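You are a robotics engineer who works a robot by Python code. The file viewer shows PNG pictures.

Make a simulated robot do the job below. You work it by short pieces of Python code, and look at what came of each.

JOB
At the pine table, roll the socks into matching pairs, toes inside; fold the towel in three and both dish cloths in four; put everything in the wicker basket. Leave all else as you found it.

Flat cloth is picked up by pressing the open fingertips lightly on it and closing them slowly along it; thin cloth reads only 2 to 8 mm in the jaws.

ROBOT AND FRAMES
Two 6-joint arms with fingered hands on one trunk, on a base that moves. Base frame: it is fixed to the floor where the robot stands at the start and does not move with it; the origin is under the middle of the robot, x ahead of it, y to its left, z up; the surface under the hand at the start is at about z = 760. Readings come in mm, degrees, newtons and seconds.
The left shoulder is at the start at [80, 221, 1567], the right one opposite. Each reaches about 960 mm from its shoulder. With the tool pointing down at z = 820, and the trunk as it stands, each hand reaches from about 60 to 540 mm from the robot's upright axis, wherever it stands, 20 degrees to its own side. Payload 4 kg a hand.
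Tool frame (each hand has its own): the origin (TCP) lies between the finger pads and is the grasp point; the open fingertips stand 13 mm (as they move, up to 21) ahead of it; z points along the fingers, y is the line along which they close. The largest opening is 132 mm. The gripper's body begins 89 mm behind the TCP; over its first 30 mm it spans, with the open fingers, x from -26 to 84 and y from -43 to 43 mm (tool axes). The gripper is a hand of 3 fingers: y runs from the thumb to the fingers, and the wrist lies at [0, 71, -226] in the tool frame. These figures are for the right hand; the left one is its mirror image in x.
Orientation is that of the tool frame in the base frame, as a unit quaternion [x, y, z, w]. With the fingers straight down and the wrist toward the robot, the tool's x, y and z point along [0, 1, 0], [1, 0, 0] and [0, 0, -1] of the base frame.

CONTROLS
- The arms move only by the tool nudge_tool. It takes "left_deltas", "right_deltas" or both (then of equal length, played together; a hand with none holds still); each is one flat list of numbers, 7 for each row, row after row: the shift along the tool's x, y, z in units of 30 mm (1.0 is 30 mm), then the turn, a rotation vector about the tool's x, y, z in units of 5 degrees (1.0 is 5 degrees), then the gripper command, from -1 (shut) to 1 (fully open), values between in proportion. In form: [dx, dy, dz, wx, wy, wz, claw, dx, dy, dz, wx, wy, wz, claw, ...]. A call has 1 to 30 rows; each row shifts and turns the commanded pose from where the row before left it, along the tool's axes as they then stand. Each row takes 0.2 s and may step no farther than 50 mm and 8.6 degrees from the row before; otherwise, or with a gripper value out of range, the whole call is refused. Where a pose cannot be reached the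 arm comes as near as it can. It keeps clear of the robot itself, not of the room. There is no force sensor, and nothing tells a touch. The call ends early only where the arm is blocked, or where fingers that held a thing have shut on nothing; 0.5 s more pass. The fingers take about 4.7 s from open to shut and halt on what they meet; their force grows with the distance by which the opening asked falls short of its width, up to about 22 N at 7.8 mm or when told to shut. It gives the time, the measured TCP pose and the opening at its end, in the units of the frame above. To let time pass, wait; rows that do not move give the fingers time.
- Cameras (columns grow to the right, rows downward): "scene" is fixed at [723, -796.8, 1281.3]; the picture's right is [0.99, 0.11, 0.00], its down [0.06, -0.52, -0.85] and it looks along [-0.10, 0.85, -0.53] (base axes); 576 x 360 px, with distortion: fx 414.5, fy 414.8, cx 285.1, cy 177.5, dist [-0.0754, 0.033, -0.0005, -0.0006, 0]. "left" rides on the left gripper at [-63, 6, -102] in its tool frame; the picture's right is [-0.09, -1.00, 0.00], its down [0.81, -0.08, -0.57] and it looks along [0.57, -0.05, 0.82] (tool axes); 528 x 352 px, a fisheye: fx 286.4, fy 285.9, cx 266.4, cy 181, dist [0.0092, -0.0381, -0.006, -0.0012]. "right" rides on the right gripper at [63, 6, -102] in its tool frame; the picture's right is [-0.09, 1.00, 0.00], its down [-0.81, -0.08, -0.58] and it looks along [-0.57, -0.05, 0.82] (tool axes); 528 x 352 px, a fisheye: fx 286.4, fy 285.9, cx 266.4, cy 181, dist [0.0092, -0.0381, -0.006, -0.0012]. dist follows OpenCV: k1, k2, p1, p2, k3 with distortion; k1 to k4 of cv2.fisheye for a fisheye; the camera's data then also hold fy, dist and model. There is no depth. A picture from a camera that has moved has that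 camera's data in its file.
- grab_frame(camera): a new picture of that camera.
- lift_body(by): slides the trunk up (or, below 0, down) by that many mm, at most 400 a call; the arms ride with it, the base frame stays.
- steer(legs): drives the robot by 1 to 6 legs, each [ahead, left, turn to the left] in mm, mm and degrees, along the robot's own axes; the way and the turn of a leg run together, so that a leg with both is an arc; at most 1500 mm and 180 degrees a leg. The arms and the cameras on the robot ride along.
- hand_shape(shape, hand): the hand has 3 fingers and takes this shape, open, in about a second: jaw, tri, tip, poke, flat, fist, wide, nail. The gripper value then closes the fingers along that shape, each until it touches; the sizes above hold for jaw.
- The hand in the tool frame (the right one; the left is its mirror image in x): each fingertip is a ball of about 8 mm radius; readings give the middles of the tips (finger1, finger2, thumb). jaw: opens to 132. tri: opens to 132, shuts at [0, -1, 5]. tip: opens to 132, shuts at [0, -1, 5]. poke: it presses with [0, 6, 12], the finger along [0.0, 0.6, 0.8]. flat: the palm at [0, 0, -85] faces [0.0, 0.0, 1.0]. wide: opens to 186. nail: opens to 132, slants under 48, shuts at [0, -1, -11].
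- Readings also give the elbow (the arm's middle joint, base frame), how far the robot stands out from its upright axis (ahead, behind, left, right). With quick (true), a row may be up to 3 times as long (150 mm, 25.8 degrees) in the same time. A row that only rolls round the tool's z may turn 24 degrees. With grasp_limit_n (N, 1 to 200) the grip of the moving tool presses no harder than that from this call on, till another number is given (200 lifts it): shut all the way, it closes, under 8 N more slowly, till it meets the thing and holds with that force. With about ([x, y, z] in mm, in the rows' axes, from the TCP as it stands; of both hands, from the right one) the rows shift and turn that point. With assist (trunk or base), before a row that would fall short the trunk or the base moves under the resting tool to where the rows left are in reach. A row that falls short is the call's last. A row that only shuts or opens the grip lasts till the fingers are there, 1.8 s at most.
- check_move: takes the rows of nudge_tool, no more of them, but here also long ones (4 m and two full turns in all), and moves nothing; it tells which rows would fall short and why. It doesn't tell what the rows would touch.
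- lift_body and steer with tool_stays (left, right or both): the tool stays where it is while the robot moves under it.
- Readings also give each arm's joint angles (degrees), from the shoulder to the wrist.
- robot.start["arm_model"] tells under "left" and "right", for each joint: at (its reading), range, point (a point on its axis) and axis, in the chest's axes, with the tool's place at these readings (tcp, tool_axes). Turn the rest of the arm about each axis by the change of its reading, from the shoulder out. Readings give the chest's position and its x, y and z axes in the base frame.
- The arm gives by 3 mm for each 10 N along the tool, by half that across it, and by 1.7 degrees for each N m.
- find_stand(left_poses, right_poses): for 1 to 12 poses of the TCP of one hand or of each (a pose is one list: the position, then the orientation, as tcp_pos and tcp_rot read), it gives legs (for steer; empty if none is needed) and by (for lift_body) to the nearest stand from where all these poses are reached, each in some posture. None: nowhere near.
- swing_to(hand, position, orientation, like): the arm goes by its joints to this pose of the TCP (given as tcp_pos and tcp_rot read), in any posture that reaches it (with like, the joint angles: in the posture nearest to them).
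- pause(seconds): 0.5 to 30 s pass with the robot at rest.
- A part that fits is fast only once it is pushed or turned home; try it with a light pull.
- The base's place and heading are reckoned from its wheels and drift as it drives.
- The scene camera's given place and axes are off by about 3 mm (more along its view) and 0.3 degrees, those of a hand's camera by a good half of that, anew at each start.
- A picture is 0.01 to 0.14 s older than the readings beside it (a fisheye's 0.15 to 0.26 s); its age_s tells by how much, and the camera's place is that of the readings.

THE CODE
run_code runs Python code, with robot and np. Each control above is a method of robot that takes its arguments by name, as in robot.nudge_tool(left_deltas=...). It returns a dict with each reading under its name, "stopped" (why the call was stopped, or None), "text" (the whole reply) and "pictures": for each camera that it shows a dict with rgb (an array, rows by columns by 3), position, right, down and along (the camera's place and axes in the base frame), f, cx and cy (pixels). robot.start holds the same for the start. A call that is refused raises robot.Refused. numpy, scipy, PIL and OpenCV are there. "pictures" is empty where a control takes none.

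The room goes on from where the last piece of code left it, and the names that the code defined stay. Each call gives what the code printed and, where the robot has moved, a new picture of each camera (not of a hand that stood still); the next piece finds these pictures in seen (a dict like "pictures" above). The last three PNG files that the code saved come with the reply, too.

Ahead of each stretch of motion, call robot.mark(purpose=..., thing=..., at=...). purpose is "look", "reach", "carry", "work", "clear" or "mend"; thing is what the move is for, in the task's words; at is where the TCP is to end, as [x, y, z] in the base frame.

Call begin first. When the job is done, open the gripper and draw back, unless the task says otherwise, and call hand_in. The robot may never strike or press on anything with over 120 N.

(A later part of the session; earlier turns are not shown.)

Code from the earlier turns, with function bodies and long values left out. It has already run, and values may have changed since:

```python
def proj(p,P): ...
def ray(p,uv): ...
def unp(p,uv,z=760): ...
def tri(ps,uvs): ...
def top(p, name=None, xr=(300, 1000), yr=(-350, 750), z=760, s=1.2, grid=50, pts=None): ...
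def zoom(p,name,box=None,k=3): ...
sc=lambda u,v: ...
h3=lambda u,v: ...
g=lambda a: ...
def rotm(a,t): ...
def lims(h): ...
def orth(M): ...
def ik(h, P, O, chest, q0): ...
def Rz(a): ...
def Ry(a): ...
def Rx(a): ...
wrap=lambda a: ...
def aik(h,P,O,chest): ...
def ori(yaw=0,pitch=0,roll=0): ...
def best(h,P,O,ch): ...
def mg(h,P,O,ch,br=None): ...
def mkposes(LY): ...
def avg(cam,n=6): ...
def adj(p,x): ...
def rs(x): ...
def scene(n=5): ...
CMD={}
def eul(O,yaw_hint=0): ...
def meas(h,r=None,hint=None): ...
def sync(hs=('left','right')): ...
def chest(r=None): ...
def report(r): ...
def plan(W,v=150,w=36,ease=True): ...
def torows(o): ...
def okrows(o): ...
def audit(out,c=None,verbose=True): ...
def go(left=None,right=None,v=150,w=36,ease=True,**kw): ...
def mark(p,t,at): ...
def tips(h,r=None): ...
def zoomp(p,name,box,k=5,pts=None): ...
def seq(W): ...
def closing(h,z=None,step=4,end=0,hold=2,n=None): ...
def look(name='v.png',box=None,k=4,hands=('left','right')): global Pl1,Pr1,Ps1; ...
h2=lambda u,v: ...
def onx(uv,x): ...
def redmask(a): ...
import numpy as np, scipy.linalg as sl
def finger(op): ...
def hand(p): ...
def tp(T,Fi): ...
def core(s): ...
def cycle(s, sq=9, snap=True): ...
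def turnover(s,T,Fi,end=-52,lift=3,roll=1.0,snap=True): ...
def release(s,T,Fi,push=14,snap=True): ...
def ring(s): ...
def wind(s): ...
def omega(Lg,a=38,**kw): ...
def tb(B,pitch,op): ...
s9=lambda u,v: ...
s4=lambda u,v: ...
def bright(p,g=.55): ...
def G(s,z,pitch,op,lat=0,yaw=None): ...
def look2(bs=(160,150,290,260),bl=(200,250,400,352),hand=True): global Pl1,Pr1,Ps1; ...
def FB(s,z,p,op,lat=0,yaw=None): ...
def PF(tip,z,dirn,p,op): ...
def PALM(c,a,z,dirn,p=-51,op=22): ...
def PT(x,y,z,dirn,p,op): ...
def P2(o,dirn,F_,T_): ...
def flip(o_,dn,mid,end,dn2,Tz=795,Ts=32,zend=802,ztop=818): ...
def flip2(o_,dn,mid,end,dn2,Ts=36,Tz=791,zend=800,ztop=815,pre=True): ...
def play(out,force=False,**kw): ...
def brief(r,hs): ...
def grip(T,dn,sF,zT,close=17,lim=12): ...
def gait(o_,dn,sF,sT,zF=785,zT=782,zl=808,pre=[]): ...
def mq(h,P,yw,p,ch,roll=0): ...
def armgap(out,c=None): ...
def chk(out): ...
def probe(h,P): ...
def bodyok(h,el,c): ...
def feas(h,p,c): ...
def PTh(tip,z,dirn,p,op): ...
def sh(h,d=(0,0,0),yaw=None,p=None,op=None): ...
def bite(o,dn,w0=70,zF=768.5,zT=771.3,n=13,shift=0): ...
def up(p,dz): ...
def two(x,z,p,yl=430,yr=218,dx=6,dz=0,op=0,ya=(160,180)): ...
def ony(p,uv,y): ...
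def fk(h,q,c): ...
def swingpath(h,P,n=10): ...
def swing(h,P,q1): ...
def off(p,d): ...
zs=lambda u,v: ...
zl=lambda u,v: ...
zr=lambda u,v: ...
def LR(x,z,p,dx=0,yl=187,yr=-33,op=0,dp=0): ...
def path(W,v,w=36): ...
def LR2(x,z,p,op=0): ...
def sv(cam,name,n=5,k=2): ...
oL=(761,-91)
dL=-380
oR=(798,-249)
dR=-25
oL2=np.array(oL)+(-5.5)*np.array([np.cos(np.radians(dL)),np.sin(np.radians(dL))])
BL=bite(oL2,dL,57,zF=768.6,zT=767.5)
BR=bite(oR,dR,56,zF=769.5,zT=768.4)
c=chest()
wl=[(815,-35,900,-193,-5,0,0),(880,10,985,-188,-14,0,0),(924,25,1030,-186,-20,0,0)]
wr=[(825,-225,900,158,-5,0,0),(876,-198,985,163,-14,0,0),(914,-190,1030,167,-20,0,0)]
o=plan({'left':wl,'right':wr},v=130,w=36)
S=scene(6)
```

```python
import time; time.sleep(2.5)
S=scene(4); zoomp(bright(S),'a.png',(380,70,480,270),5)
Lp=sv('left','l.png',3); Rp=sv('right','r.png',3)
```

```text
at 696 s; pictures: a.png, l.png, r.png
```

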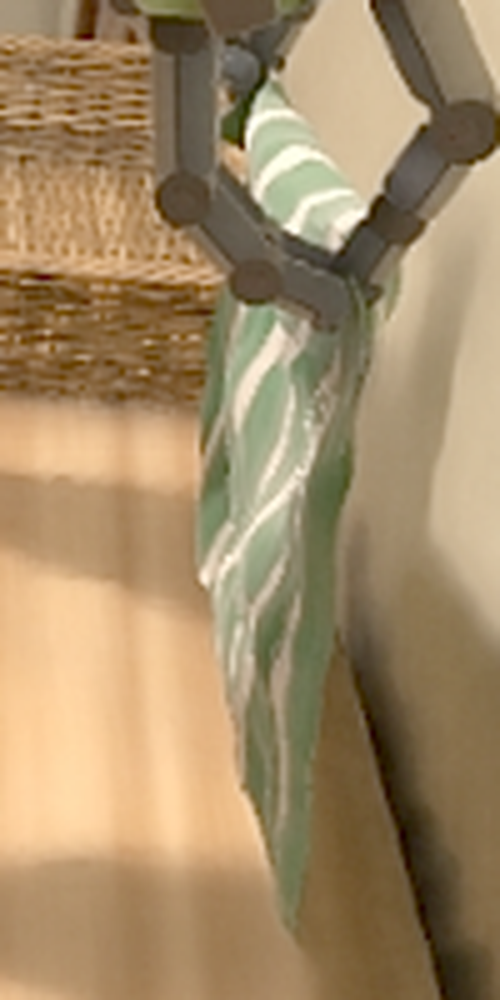

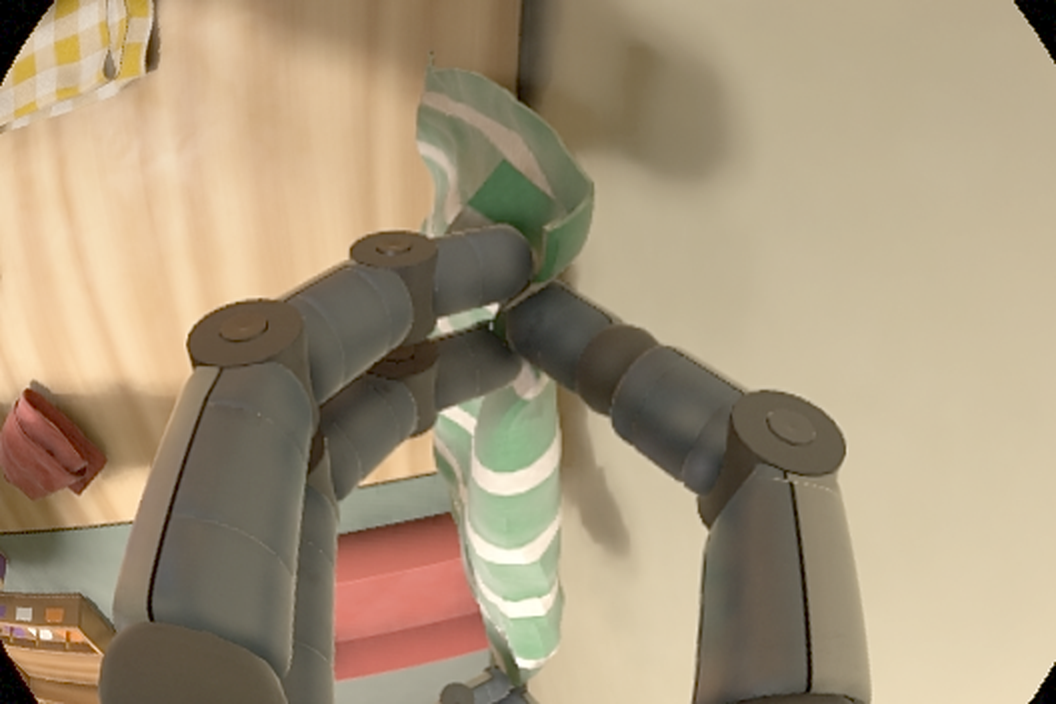

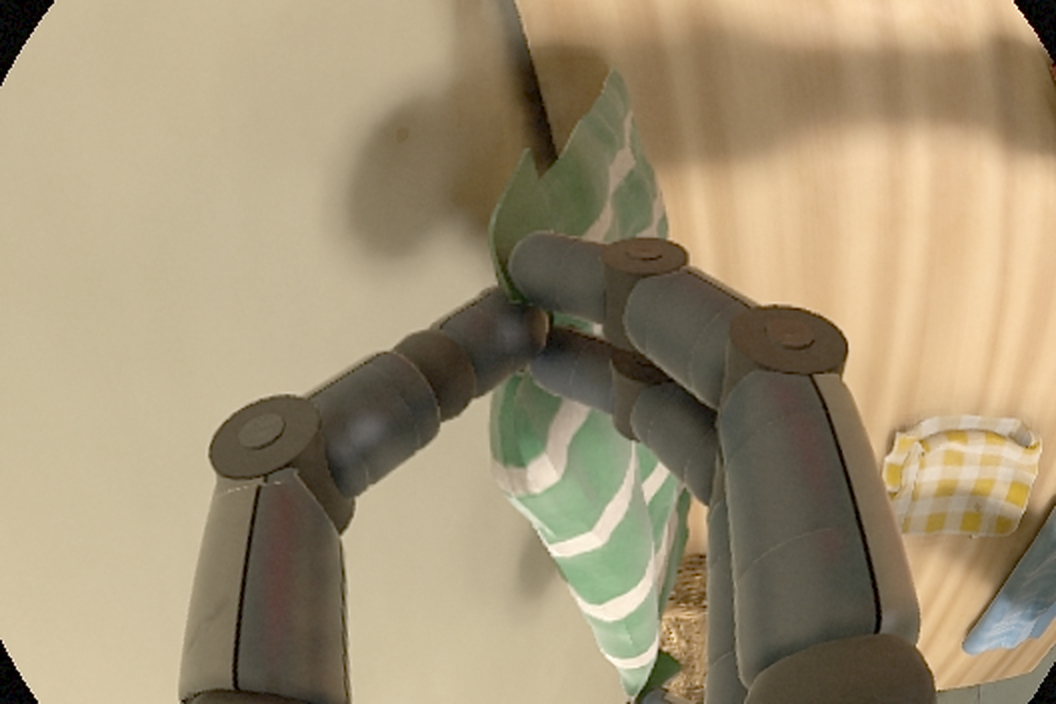

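```python
print('R corner',tri([S,Rp],[(380+290/5,70+935/5),(306.5,33.5)]))
print('L corner',tri([S,Lp],[(380+205/5,70+560/5),(215.5,27)]))
for z in (775,790,805): print(z,unp(Lp,(215.5,27),z),unp(Rp,(306.5,33.5),z))
print('L stripe1 bottom', tri([S,Lp],[(380+205/5,70+580/5),(210,52)]))
```

```text
R corner (array([ 941. , -221.6,  781.6]), [array([ 2.2, -0. ]), array([ 3.1, -0.3])])
L corner (array([955.3,  56.5, 767.1]), [array([-0.3,  0. ]), array([0.5, 0. ])])
775 [[953.3  57.4 775. ]] [[ 946.4 -221.7  775. ]]
790 [[950.6  58.8 790. ]] [[ 942.6 -222.6  790. ]]
805 [[948.   60.3 805. ]] [[ 938.8 -223.5  805. ]]
L stripe1 bottom (array([947.2,  26.2, 774.6]), [array([-1.1,  0. ]), array([1.9, 0.1])])
at 696 s; pictures: none, as the robot has not moved
```

```python
wl=[(915,25,1006,-186,-20,0,0),(848,27,925,-186,-20,0,0),(775,29,850,-186,-18,0,0),(712,31,793,-186,-10,0,0)]
wr=[(905,-190,1006,167,-20,0,0),(838,-188,925,167,-20,0,0),(765,-186,850,167,-18,0,0),(702,-184,793,167,-10,0,0)]
o=plan({'left':wl,'right':wr},v=[70,100,100,80],w=36)
print(armgap(o))
mark('work','green dish cloth',wr[-1][:3])
play(o)
S=scene(4); zoomp(bright(S),'a.png',(220,130,460,290),4)
Lp=sv('left','l.png',3); Rp=sv('right','r.png',3)
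```

```text
198
left rows 19 min margin 19.9 at 0 max joint step 2.7 end q [ -44.   -1.   81.  -41.  -45. -122.]
right rows 19 min margin 5.1 at 0 max joint step 2.5 end q [   3.  -17.   96.  -16.  -30. -159.]
t 700.8 left [ 712.3   32.2  792.6 -185.9   -9.8   -0.1] err [ 0.3  1.2 -0.4  0.1  0.2 -0.1] open 6.8
t 700.8 right [ 702.3 -182.3  791.6  166.8   -9.9   -0.1] err [ 0.3  1.7 -1.4 -0.2  0.1 -0.1] open 4.4
at 701 s; pictures: scene, right, left, a.png, l.png, r.png
```

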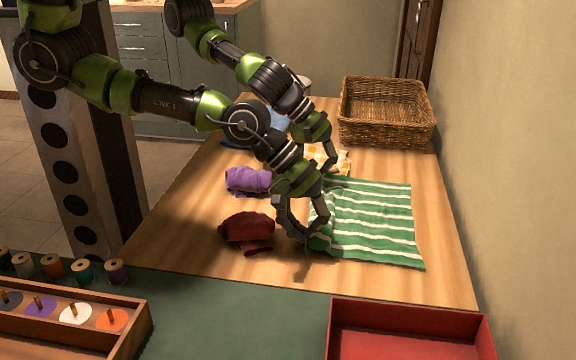

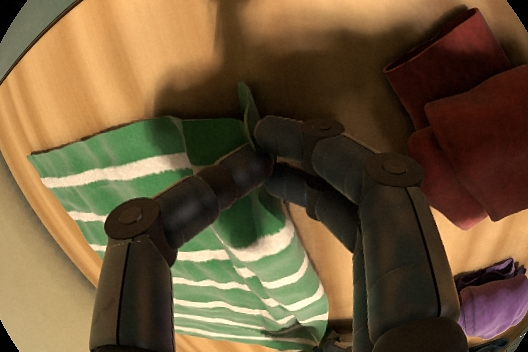

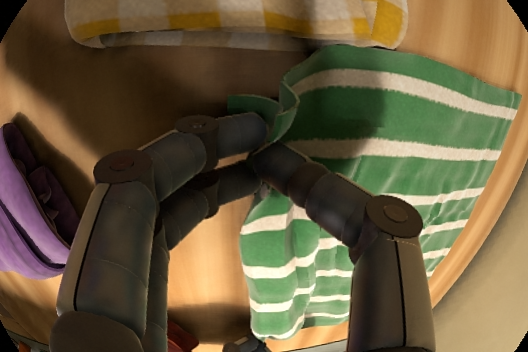

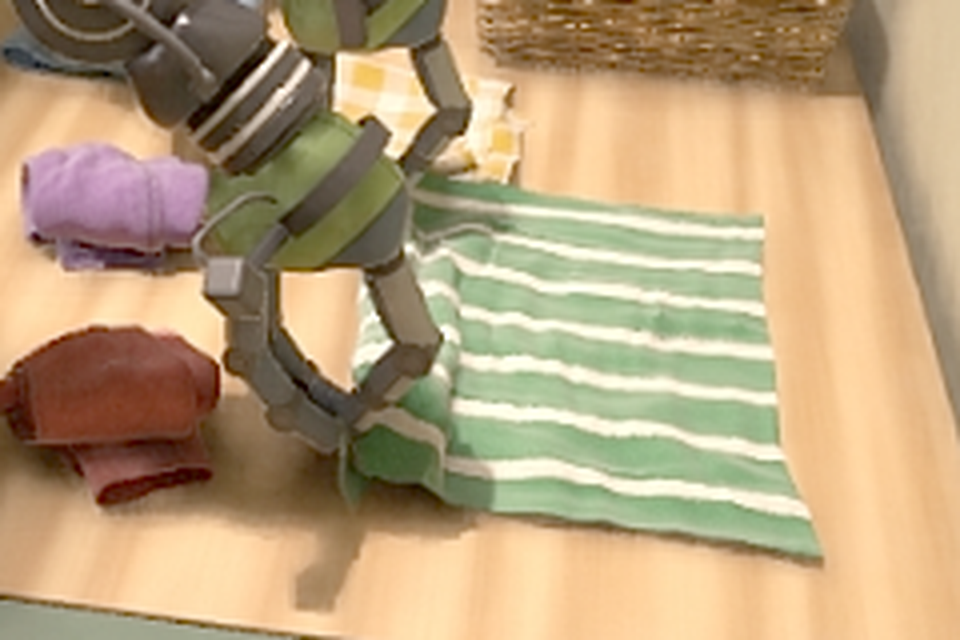

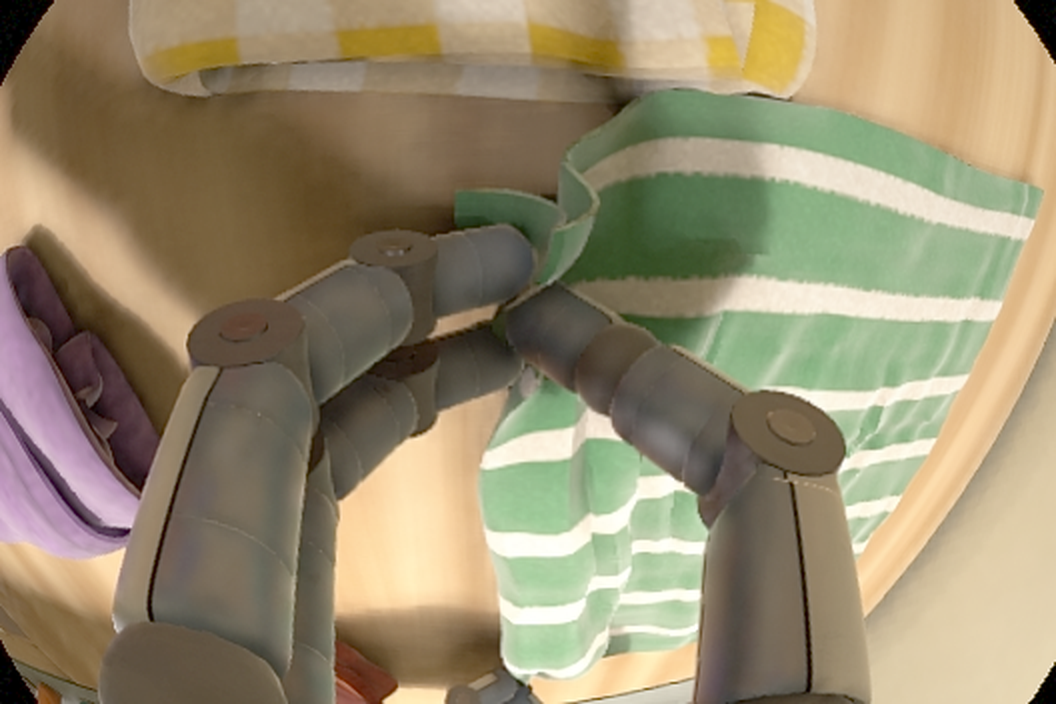

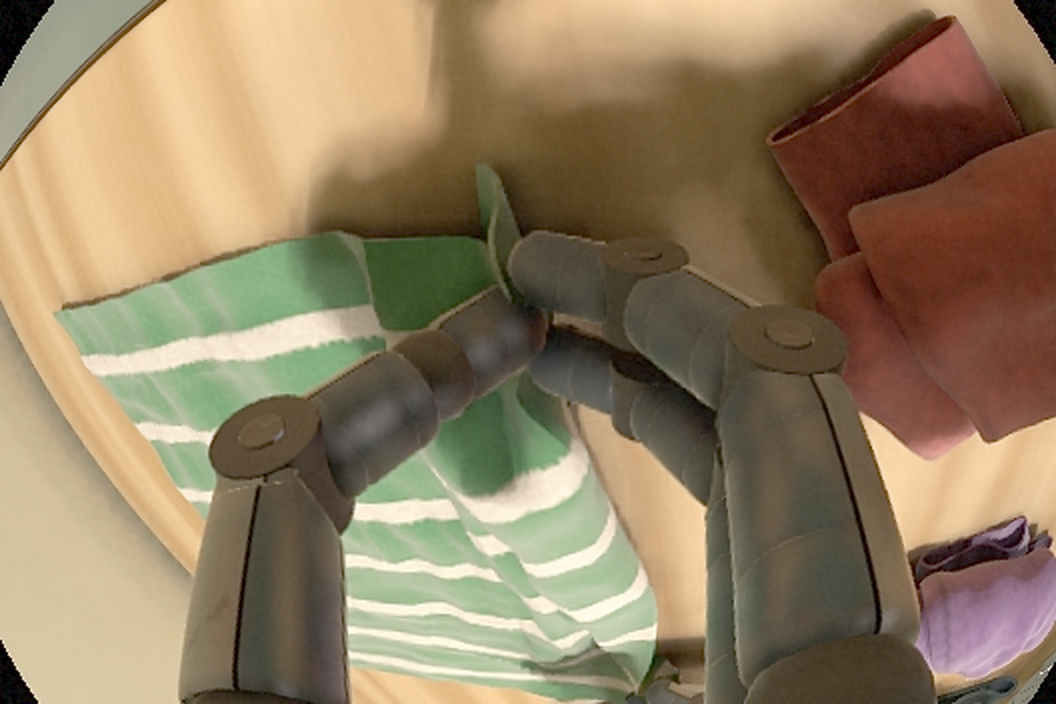

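```python
wl=[(698,33,789,-186,0,0,0),(700,33,792,-186,3,0,24),(735,25,840,-184,0,0,36),(785,15,850,-184,0,0,42)]
wr=[(690,-184,790,167,2,0,0),(694,-184,793,167,5,0,24),(728,-178,840,168,0,0,36),(778,-170,850,169,0,0,42)]
o=plan({'left':wl,'right':wr},v=[40,40,110,110],w=30)
print(armgap(o))
mark('clear','green dish cloth',wr[-1][:3])
play(o)
S=scene(4); zoomp(bright(S),'a.png',(220,130,460,290),4)
Lp=avg('left',4); Rp=avg('right',4)
top(bright(Lp),'l.png',(620,980),(-260,100),z=762,s=2.6,grid=20)
top(bright(Rp),'r.png',(620,980),(-260,100),z=762,s=2.6,grid=20)
```

```text
177
left rows 13 min margin 31.5 at 13 max joint step 6.7 end q [ -36.   14.   76.  -24.  -56. -141.]
right rows 13 min margin 3.2 at 7 max joint step 7.8 end q [   2.   -2.   94.   -8.  -53. -168.]
t 704.0 left [ 785.2   16.6  849.4 -183.8    0.2   -0.2] err [ 0.2  1.6 -0.6  0.2  0.2 -0.2] open 41.3
t 704.0 right [ 778.3 -168.4  849.3  168.8    0.2    0. ] err [ 0.3  1.6 -0.7 -0.2  0.2  0. ] open 41.6
at 704 s; pictures: scene, right, left, a.png, l.png, r.png
```

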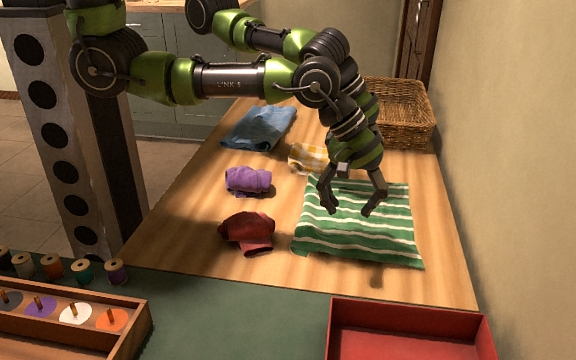

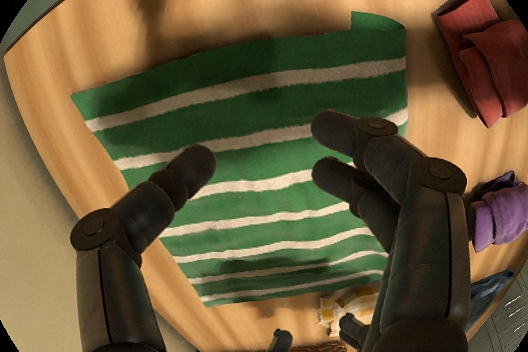

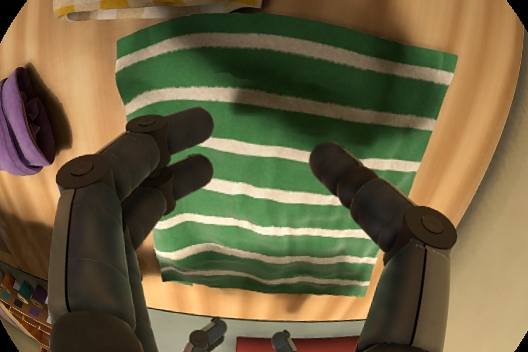

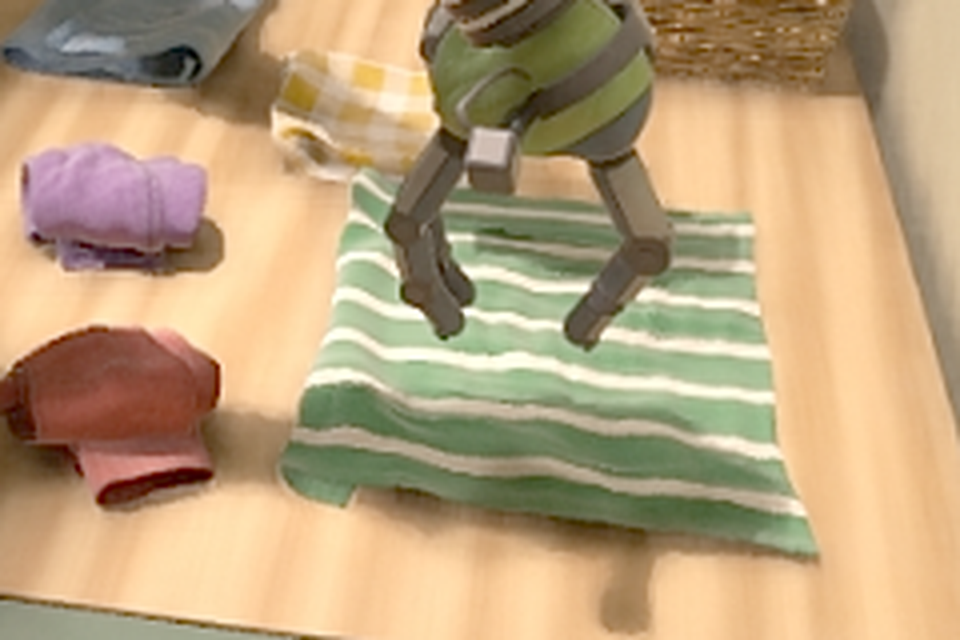

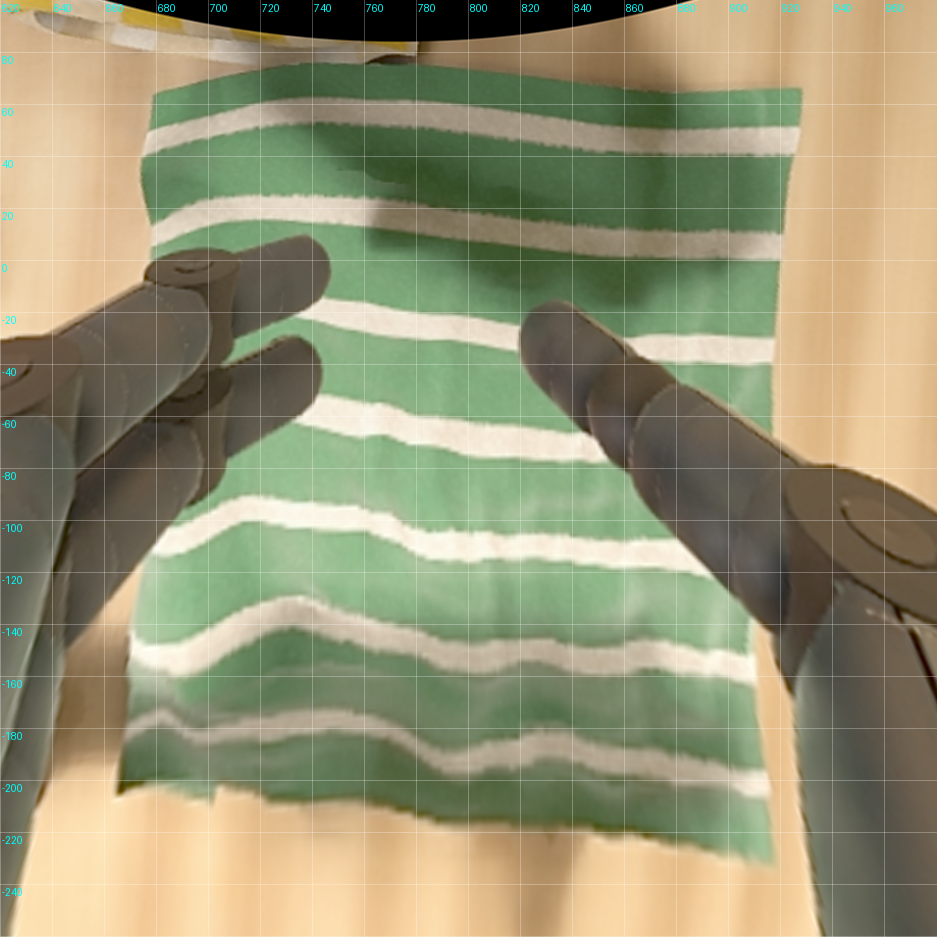

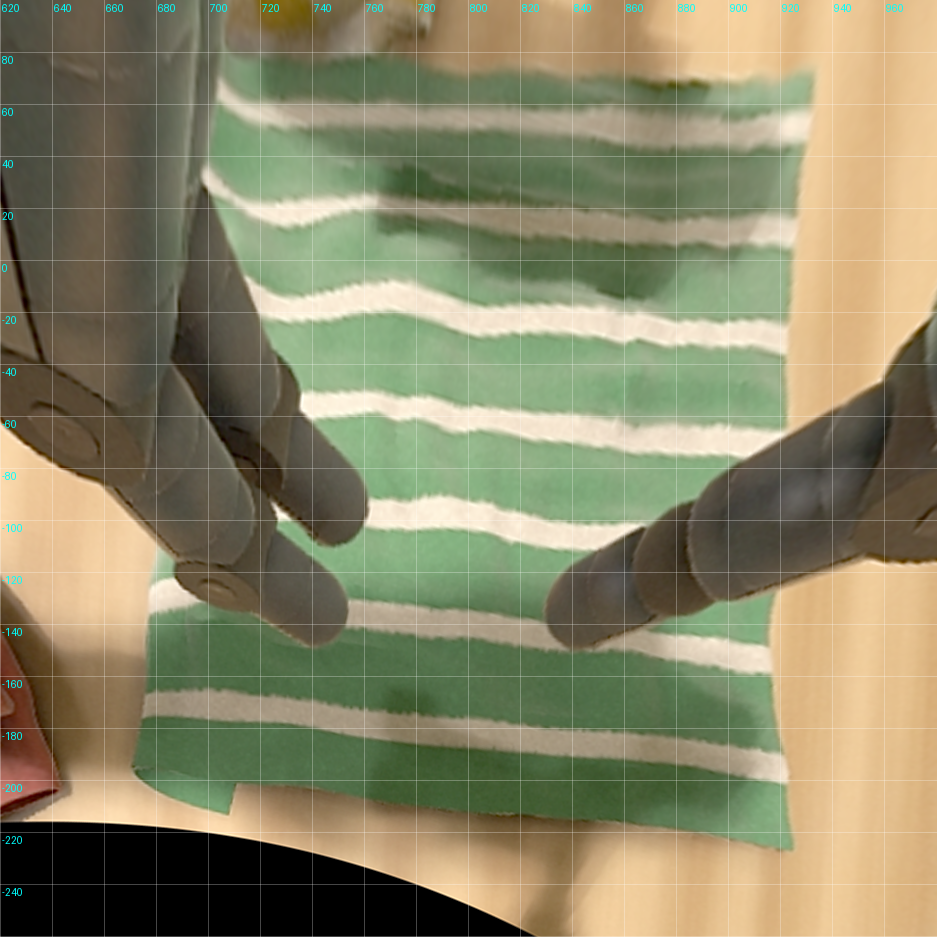

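```python
oL=(780,36); dL=-364; oR=(774,-174); dR=-11
BL=bite(oL,dL,58,zF=768.6,zT=767.4); BR=bite(oR,dR,58,zF=769.2,zT=768.0)
o=plan({'left':[up(BL[0],25),up(BL[0],7),BL[0]],'right':[up(BR[0],25),up(BR[0],7),BR[0]]},v=[100,70,25])
print(armgap(o))
mark('reach','green dish cloth',BR[0][:3])
play(o)
print(tips('left'),tips('right'))
mark('work','green dish cloth',BR[-1][:3])
play(seq({'left':BL[1:]+[BL[-1]]*2,'right':BR[1:]+[BR[-1]]*2}))
go(left=[up(BL[-1],40)],right=[up(BR[-1],40)],v=70)
Lp=sv('left','l.png',3); Rp=sv('right','r.png',3)
```

```text
177
left rows 7 min margin 31.5 at 1 max joint step 3.4 end q [ -34.   15.   61.  -27.  -44. -136.]
right rows 7 min margin 4.2 at 2 max joint step 3.2 end q [   2.    0.   79.   -9.  -41. -167.]
t 706.0 left [ 780.8   37.1  774.8 -183.7    1.1    0. ] err [ 0.7  1.1  2.   0.3 -0.1  0. ] open 41.9
t 706.0 right [ 775.4 -172.9  775.4  168.8    0.7   -0.1] err [ 1.3  1.1  2.  -0.2 -0.5 -0.1] open 41.1
[[752.3  50.4 770.1]
 [751.1  27.3 771.1]
 [809.5  35.3 770. ]] [[ 743.8 -178.7  770.1]
 [ 749.3 -156.   770.6]
 [ 804.1 -179.   771.8]]
left rows 15 min margin 34.8 at 13 max joint step 0.2 end q [ -34.   16.   60.  -26.  -44. -137.]
right rows 15 min margin 4.9 at 13 max joint step 0.2 end q [   3.    1.   79.   -8.  -42. -167.]
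t 709.6 left [ 780.4   37.1  773.  -183.6    2.4   -0.3] err [ 0.2  1.1  0.2  0.4  0.1 -0.3] open 8.6
t 709.6 right [ 774.7 -172.4  773.5  168.8    2.1   -0.4] err [ 0.5  1.6  0.1 -0.2 -0.2 -0.4] open 5.7
left rows 4 min margin 30.5 at 4 max joint step 3.4 end q [ -34.   13.   70.  -23.  -52. -141.]
right rows 4 min margin 3.7 at 4 max joint step 2.9 end q [   3.   -1.   87.   -7.  -49. -168.]
clock: 711.1
left_tcp_pos: [780.2, 37.2, 812.0]
left_tcp_rot: [-0.684, 0.729, 0.017, -0.012]
left_opening: 8.3
left_shape: jaw
left_fingertips: [[-11.9, 7.6, 3.1], [12.4, 8.7, 3.1], [-0.4, -5.9, 0.2]]
left_joint angles: [-34.2, 12.9, 0.0, 70.9, -23.0, -52.4, -141.0]
left_elbow: [438.0, 227.0, 1116.0]
right_tcp_pos: [774.2, -172.3, 811.9]
right_tcp_rot: [-0.635, 0.773, 0.017, -0.009]
right_opening: 0.0
right_shape: jaw
right_fingertips: [[11.8, 3.5, 3.5], [-12.0, 3.2, 3.9], [0.3, -4.3, 2.7]]
right_joint angles: [2.6, -1.1, 0.0, 88.0, -7.0, -49.5, -168.1]
right_elbow: [372.0, -148.0, 1097.0]
left joints allow a turn about the tool's z of: [20.0, -110.0]
right joints allow a turn about the tool's z of: [130.0, 0.0]
trunk travel left (down, up): [-725.0, 115.0]
robot x, y, heading: [259.0, 70.0, 0.6]
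stands out: [580.0, 290.0, 320.0, 340.0]
chest position: [262.1, 72.2, 1472.8]
chest axes: [[1.0, 0.0076, -0.002], [-0.0076, 1.0, 0.0006], [0.002, -0.0006, 1.0]]
stopped in row 4 (right hand): the held thing left the tool; the commanded pose is now the measured one
t 711.1 stopped: stopped in row 4 (right hand): the held thing left the tool; the commanded pose is now the measured one
left [ 780.2   37.2  812.  -183.6    2.4   -0.3] err [ 0.   1.2 -0.8  0.4  0.1 -0.3] open 8.3 tips [[-11.9, 7.6, 3.1], [12.4, 8.7, 3.1], [-0.4, -5.9, 0.2]] q [-34, 13, 0, 71, -23, -52, -141]
right [ 774.2 -172.3  811.9  168.8    2.2   -0.4] err [ 0.   1.7 -1.5 -0.2 -0.1 -0.4] open 0.0 tips [[11.8, 3.5, 3.5], [-12.0, 3.2, 3.9], [0.3, -4.3, 2.7]] q [3, -1, 0, 88, -7, -50, -168]
Traceback (most recent call last):
  File "code252", line 10, in <module>
    go(left=[up(BL[-1],40)],right=[up(BR[-1],40)],v=70)
    ~~^^^^^^^^^^^^^^^^^^^^^^^^^^^^^^^^^^^^^^^^^^^^^^^^^
  File "code10", line 90, in go
    return play(plan(W,v,w,ease),**kw)
  File "code122", line 12, in play
    sync(tuple(rows));raise RuntimeError('stopped')
                      ^^^^^^^^^^^^^^^^^^^^^^^^^^^^^
RuntimeError: stopped
at 711 s; pictures: scene, right, left
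```

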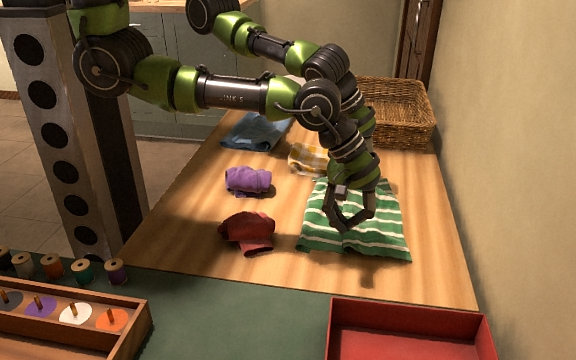

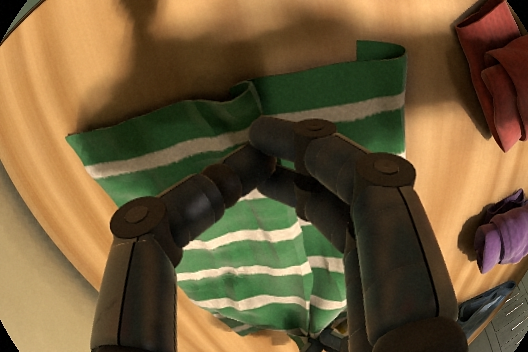

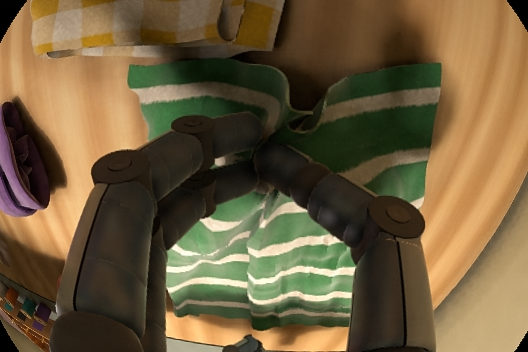

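```python
print(CMD)
Rp=avg('right',5);Lp=avg('left',4);S=scene(5)
top(bright(Rp),'r.png',(650,930),(-250,-60),z=762,s=3.6,grid=20)
zoomp(bright(S),'a.png',(285,180,425,280),7)
zoomp(bright(Lp),'l.png',(150,170,400,352),4)
```

```text
{'left': array([ 780.2,   37.2,  812. , -183.6,    2.4,   -0.3,    0. ]), 'right': array([ 774.2, -172.3,  811.9,  168.8,    2.2,   -0.4,    0. ])}
at 711 s; pictures: r.png, a.png, l.png
```

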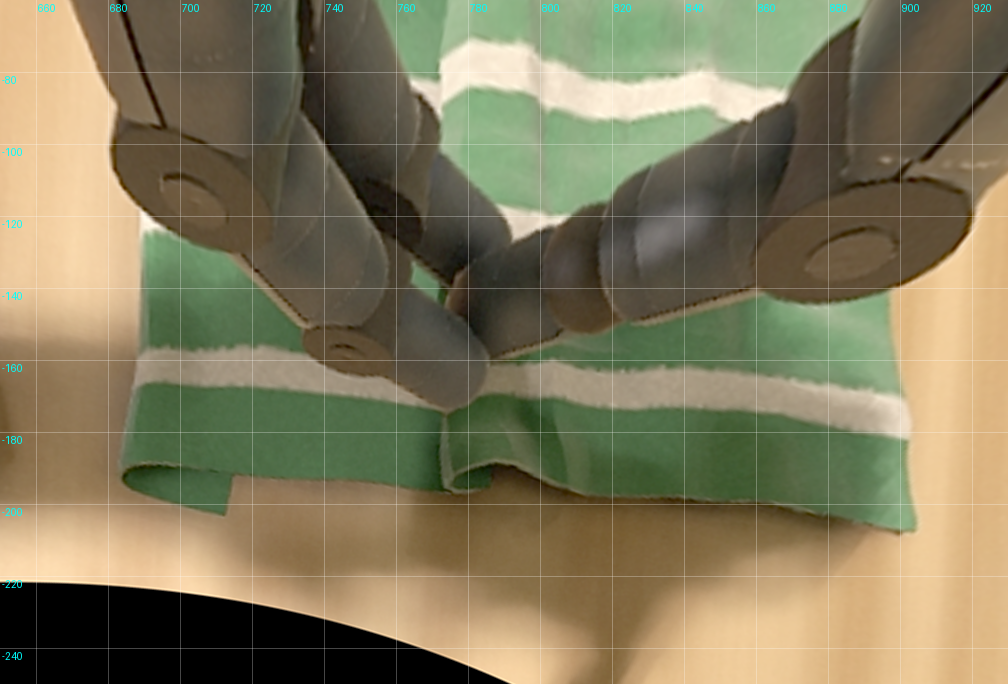

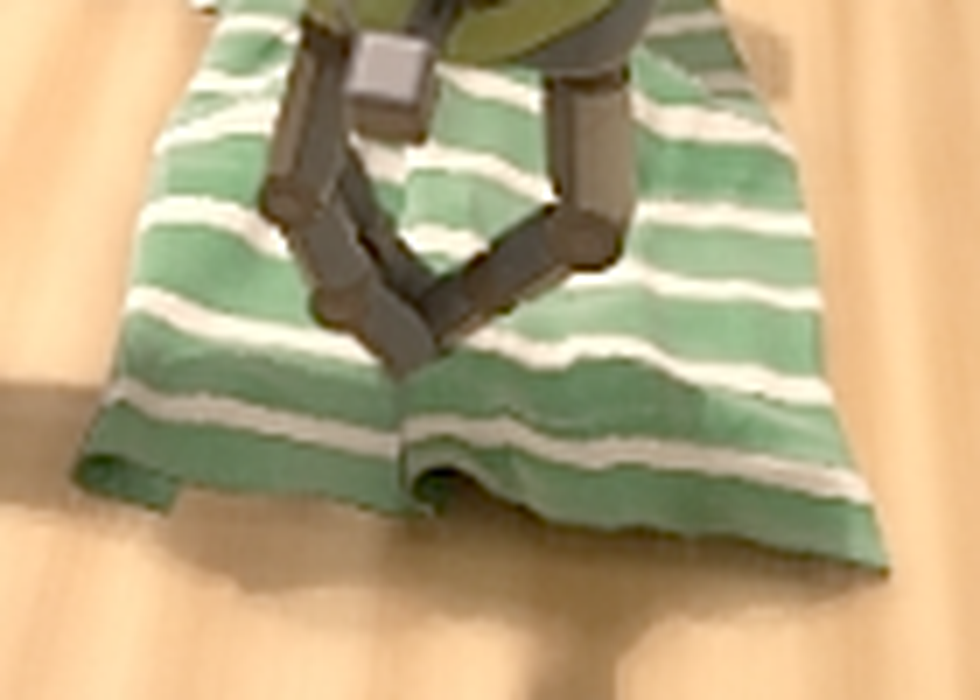

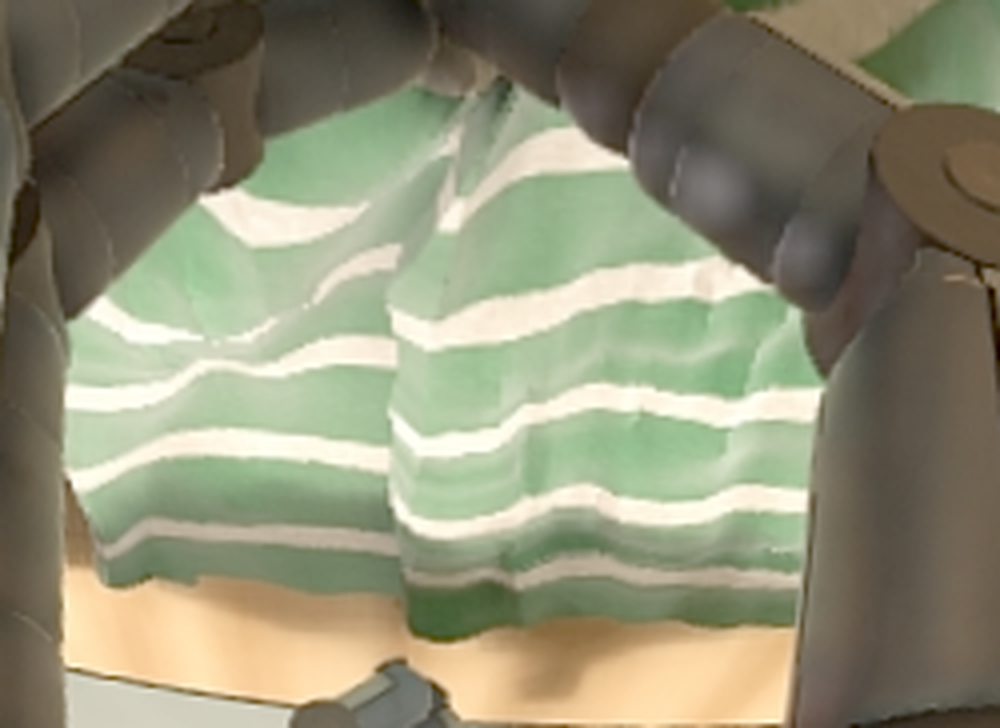

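```python
for h in CMD: CMD[h][5]=0
oR=(777,-165); dR=-11
BR=bite(oR,dR,58,zF=768.8,zT=767.6)
mark('mend','green dish cloth',BR[0][:3])
go(right=[up(BR[0],26),up(BR[0],7),BR[0]],v=[60,60,25])
print(tips('right'))
play(seq({'right':BR[1:]+[BR[-1]]*2}))
Rp=sv('right','r0.png',3)
go(right=[off(BR[-1],(0,-4,39))],v=60)
Rp=sv('right','r.png',3)
```

```text
right rows 13 min margin 4.4 at 0 max joint step 2.6 end q [   1.    1.   79.  -10.  -41. -164.]
t 714.0 right [ 778.  -165.1  775.6  168.8    1.    -0.2] err [ 0.9 -0.1  2.6 -0.2 -0.2 -0.2] open 41.1
[[ 747.4 -171.2  770.4]
 [ 752.4 -147.3  770.7]
 [ 806.8 -171.   771.4]]
right rows 15 min margin 7.0 at 12 max joint step 0.2 end q [   1.    1.   78.   -9.  -43. -165.]
t 717.3 right [ 777.  -164.4  774.   168.8    2.    -0.5] err [-0.2  0.6  1.  -0.2 -0.3 -0.5] open 5.7
right rows 5 min margin 4.8 at 5 max joint step 2.1 end q [   2.   -0.   87.   -8.  -49. -167.]
t 718.7 right [ 776.6 -168.9  811.6  168.8    2.    -0.5] err [-0.6  0.1 -0.4 -0.2 -0.3 -0.5] open 4.7
at 719 s; pictures: scene, right, r0.png, r.png
```

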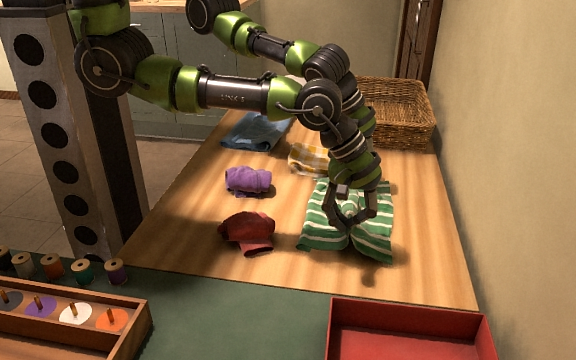

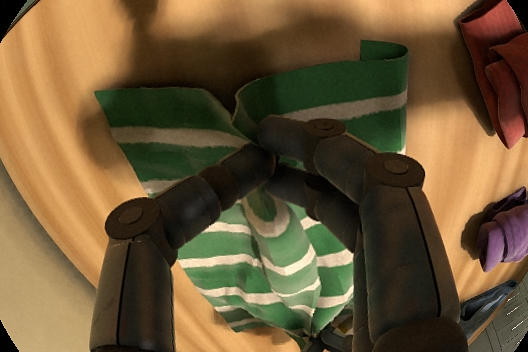

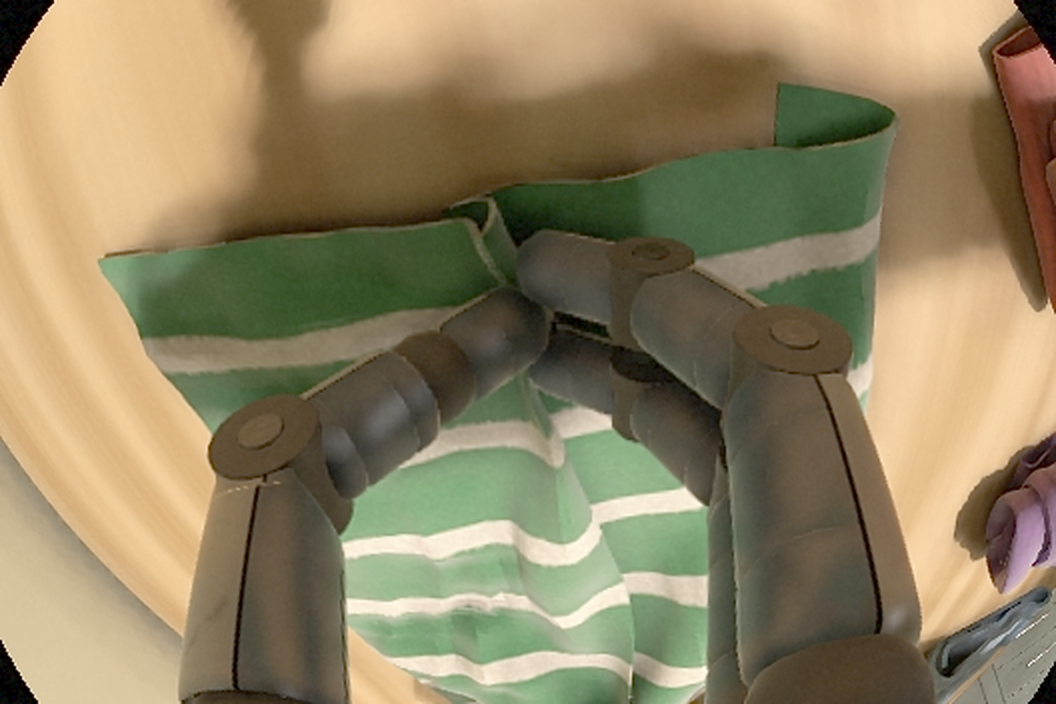

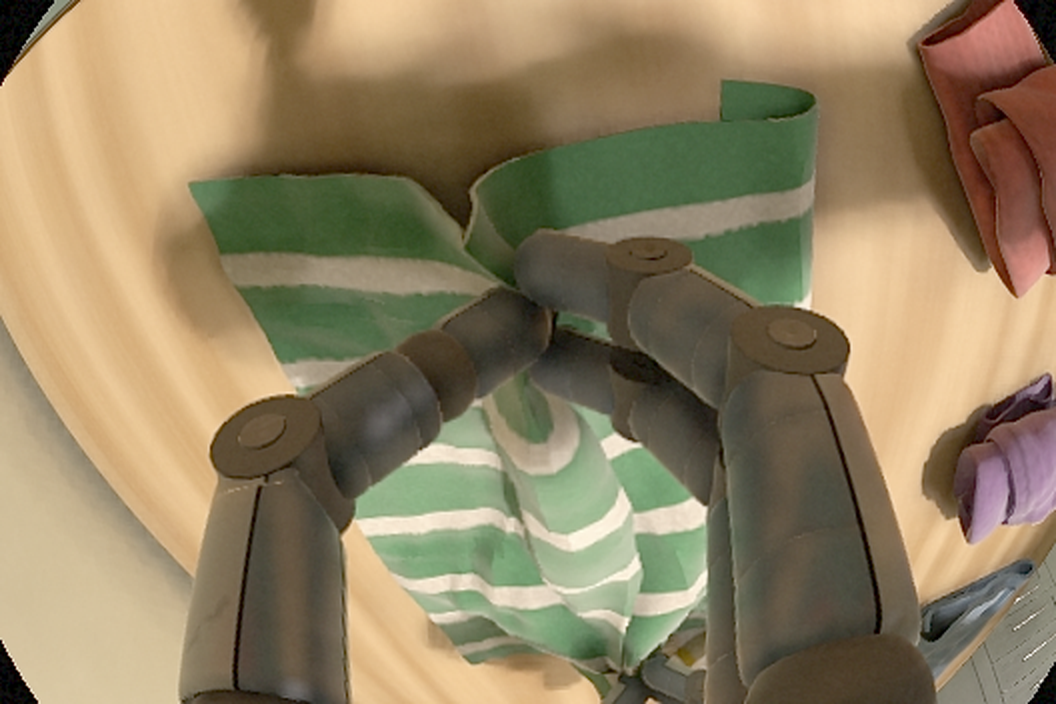

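```python
wl=[(800,30,875,-185,0,0,0),(850,22,925,-185,-6,0,0),(893,20,935,-185,-12,0,0)]
wr=[(794,-177,875,168,0,0,0),(842,-186,925,167,-6,0,0),(884,-189,935,167,-12,0,0)]
o=plan({'left':wl,'right':wr},v=[70,70,60],w=30)
print(armgap(o))
mark('work','green dish cloth',wr[-1][:3])
play(o)
time.sleep(2)
S=scene(4); zoomp(bright(S),'a.png',(340,120,470,280),6)
Lp=sv('left','l.png',3); Rp=sv('right','r.png',3)
```

```text
193
left rows 15 min margin 24.1 at 10 max joint step 2.5 end q [ -31.   21.   76.  -26.  -51. -146.]
right rows 15 min margin 3.8 at 6 max joint step 2.4 end q [   2.    8.   94.  -11.  -51. -166.]
t 722.2 left [ 893.3   18.9  935.2 -185.   -12.1   -0.3] err [ 0.3 -1.1  0.2 -0.  -0.1 -0.3] open 8.3
t 722.2 right [ 884.  -189.7  935.3  167.1  -11.9   -0.4] err [ 0.  -0.7  0.3  0.1  0.1 -0.4] open 4.7
at 723 s; pictures: scene, right, left, a.png, l.png, r.png
```

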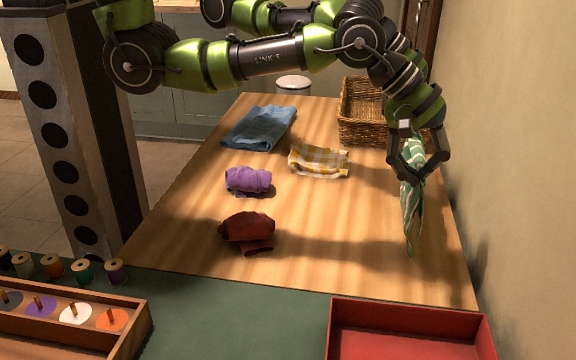

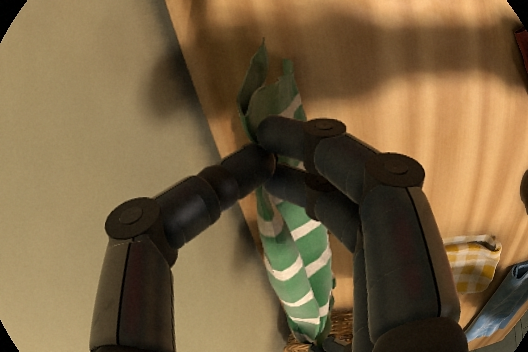

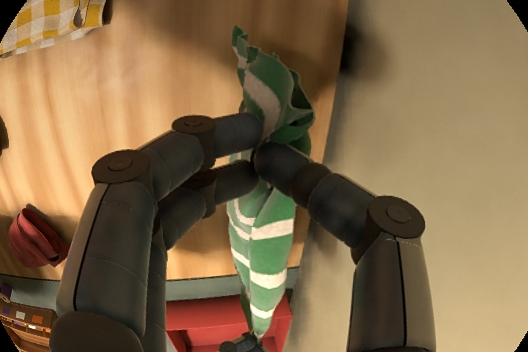

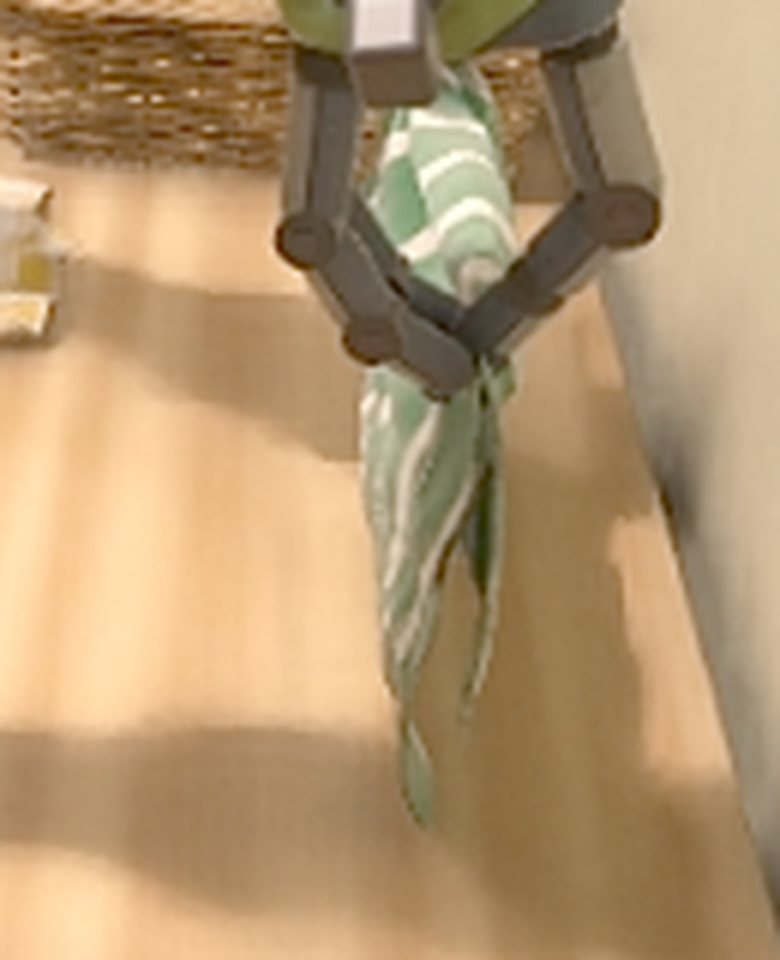

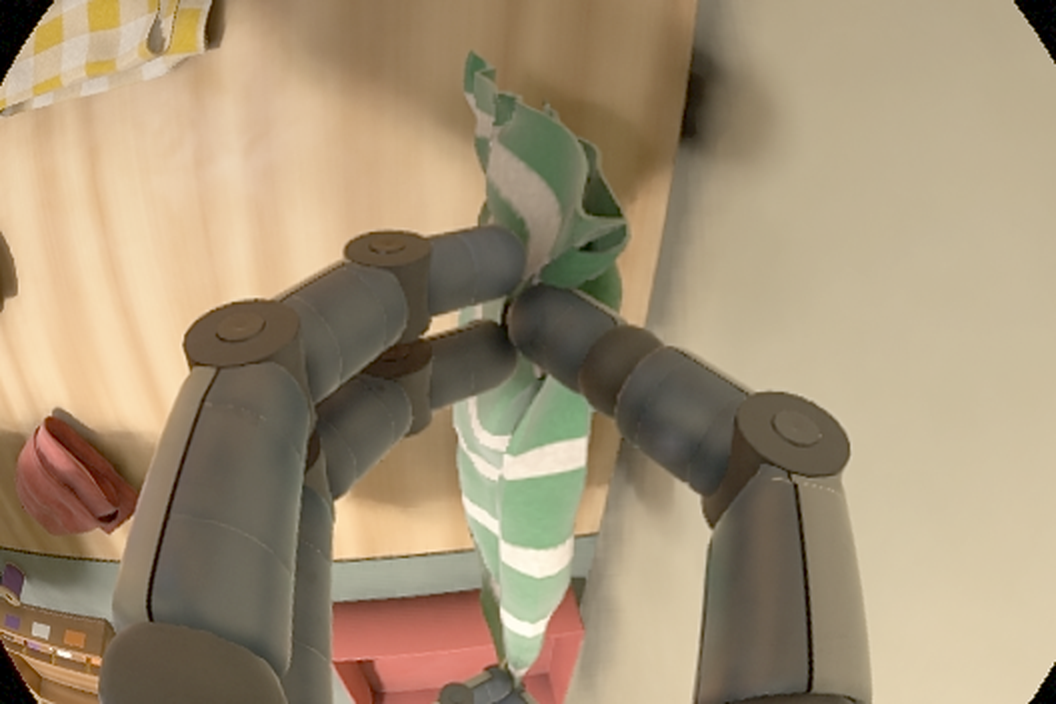

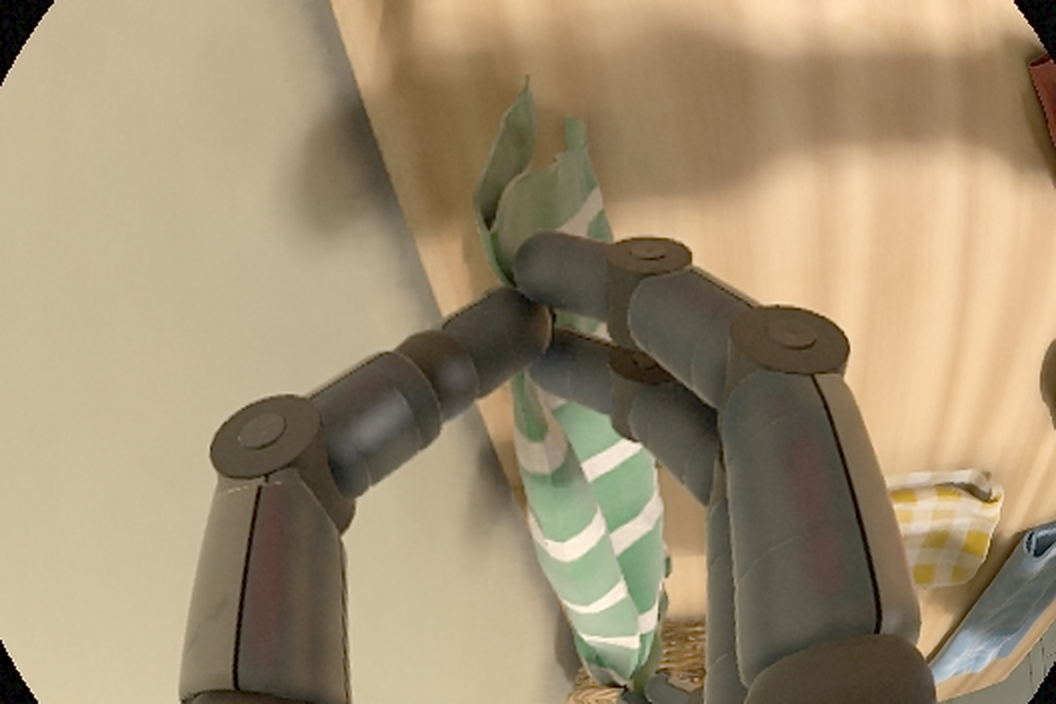

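```python
print('R near leg',tri([S,Rp],[(340+425/6,120+828/6),(286,58)]))
print('R far leg',tri([S,Rp],[(340+462/6,120+745/6),(263.5,37.5)]))
zoomp(bright(Lp),'l.png',(210,10,330,170),6)
for z in (775,790,805,820): print(z,unp(Lp,(235.5,25),z),unp(Lp,(273,52),z))
```

```text
R near leg (array([ 897. , -201.9,  757.3]), [array([0.6, 0. ]), array([ 1.2, -0.2])])
R far leg (array([ 895.2, -231.3,  816.1]), [array([ 1.6, -0.1]), array([ 3.6, -0.8])])
775 [[899.8  62.8 775. ]] [[933.5  36.1 775. ]]
790 [[898.1  63.9 790. ]] [[930.   38.8 790. ]]
805 [[896.5  65.1 805. ]] [[926.4  41.5 805. ]]
820 [[894.8  66.2 820. ]] [[922.8  44.2 820. ]]
at 723 s; pictures: l.png
```

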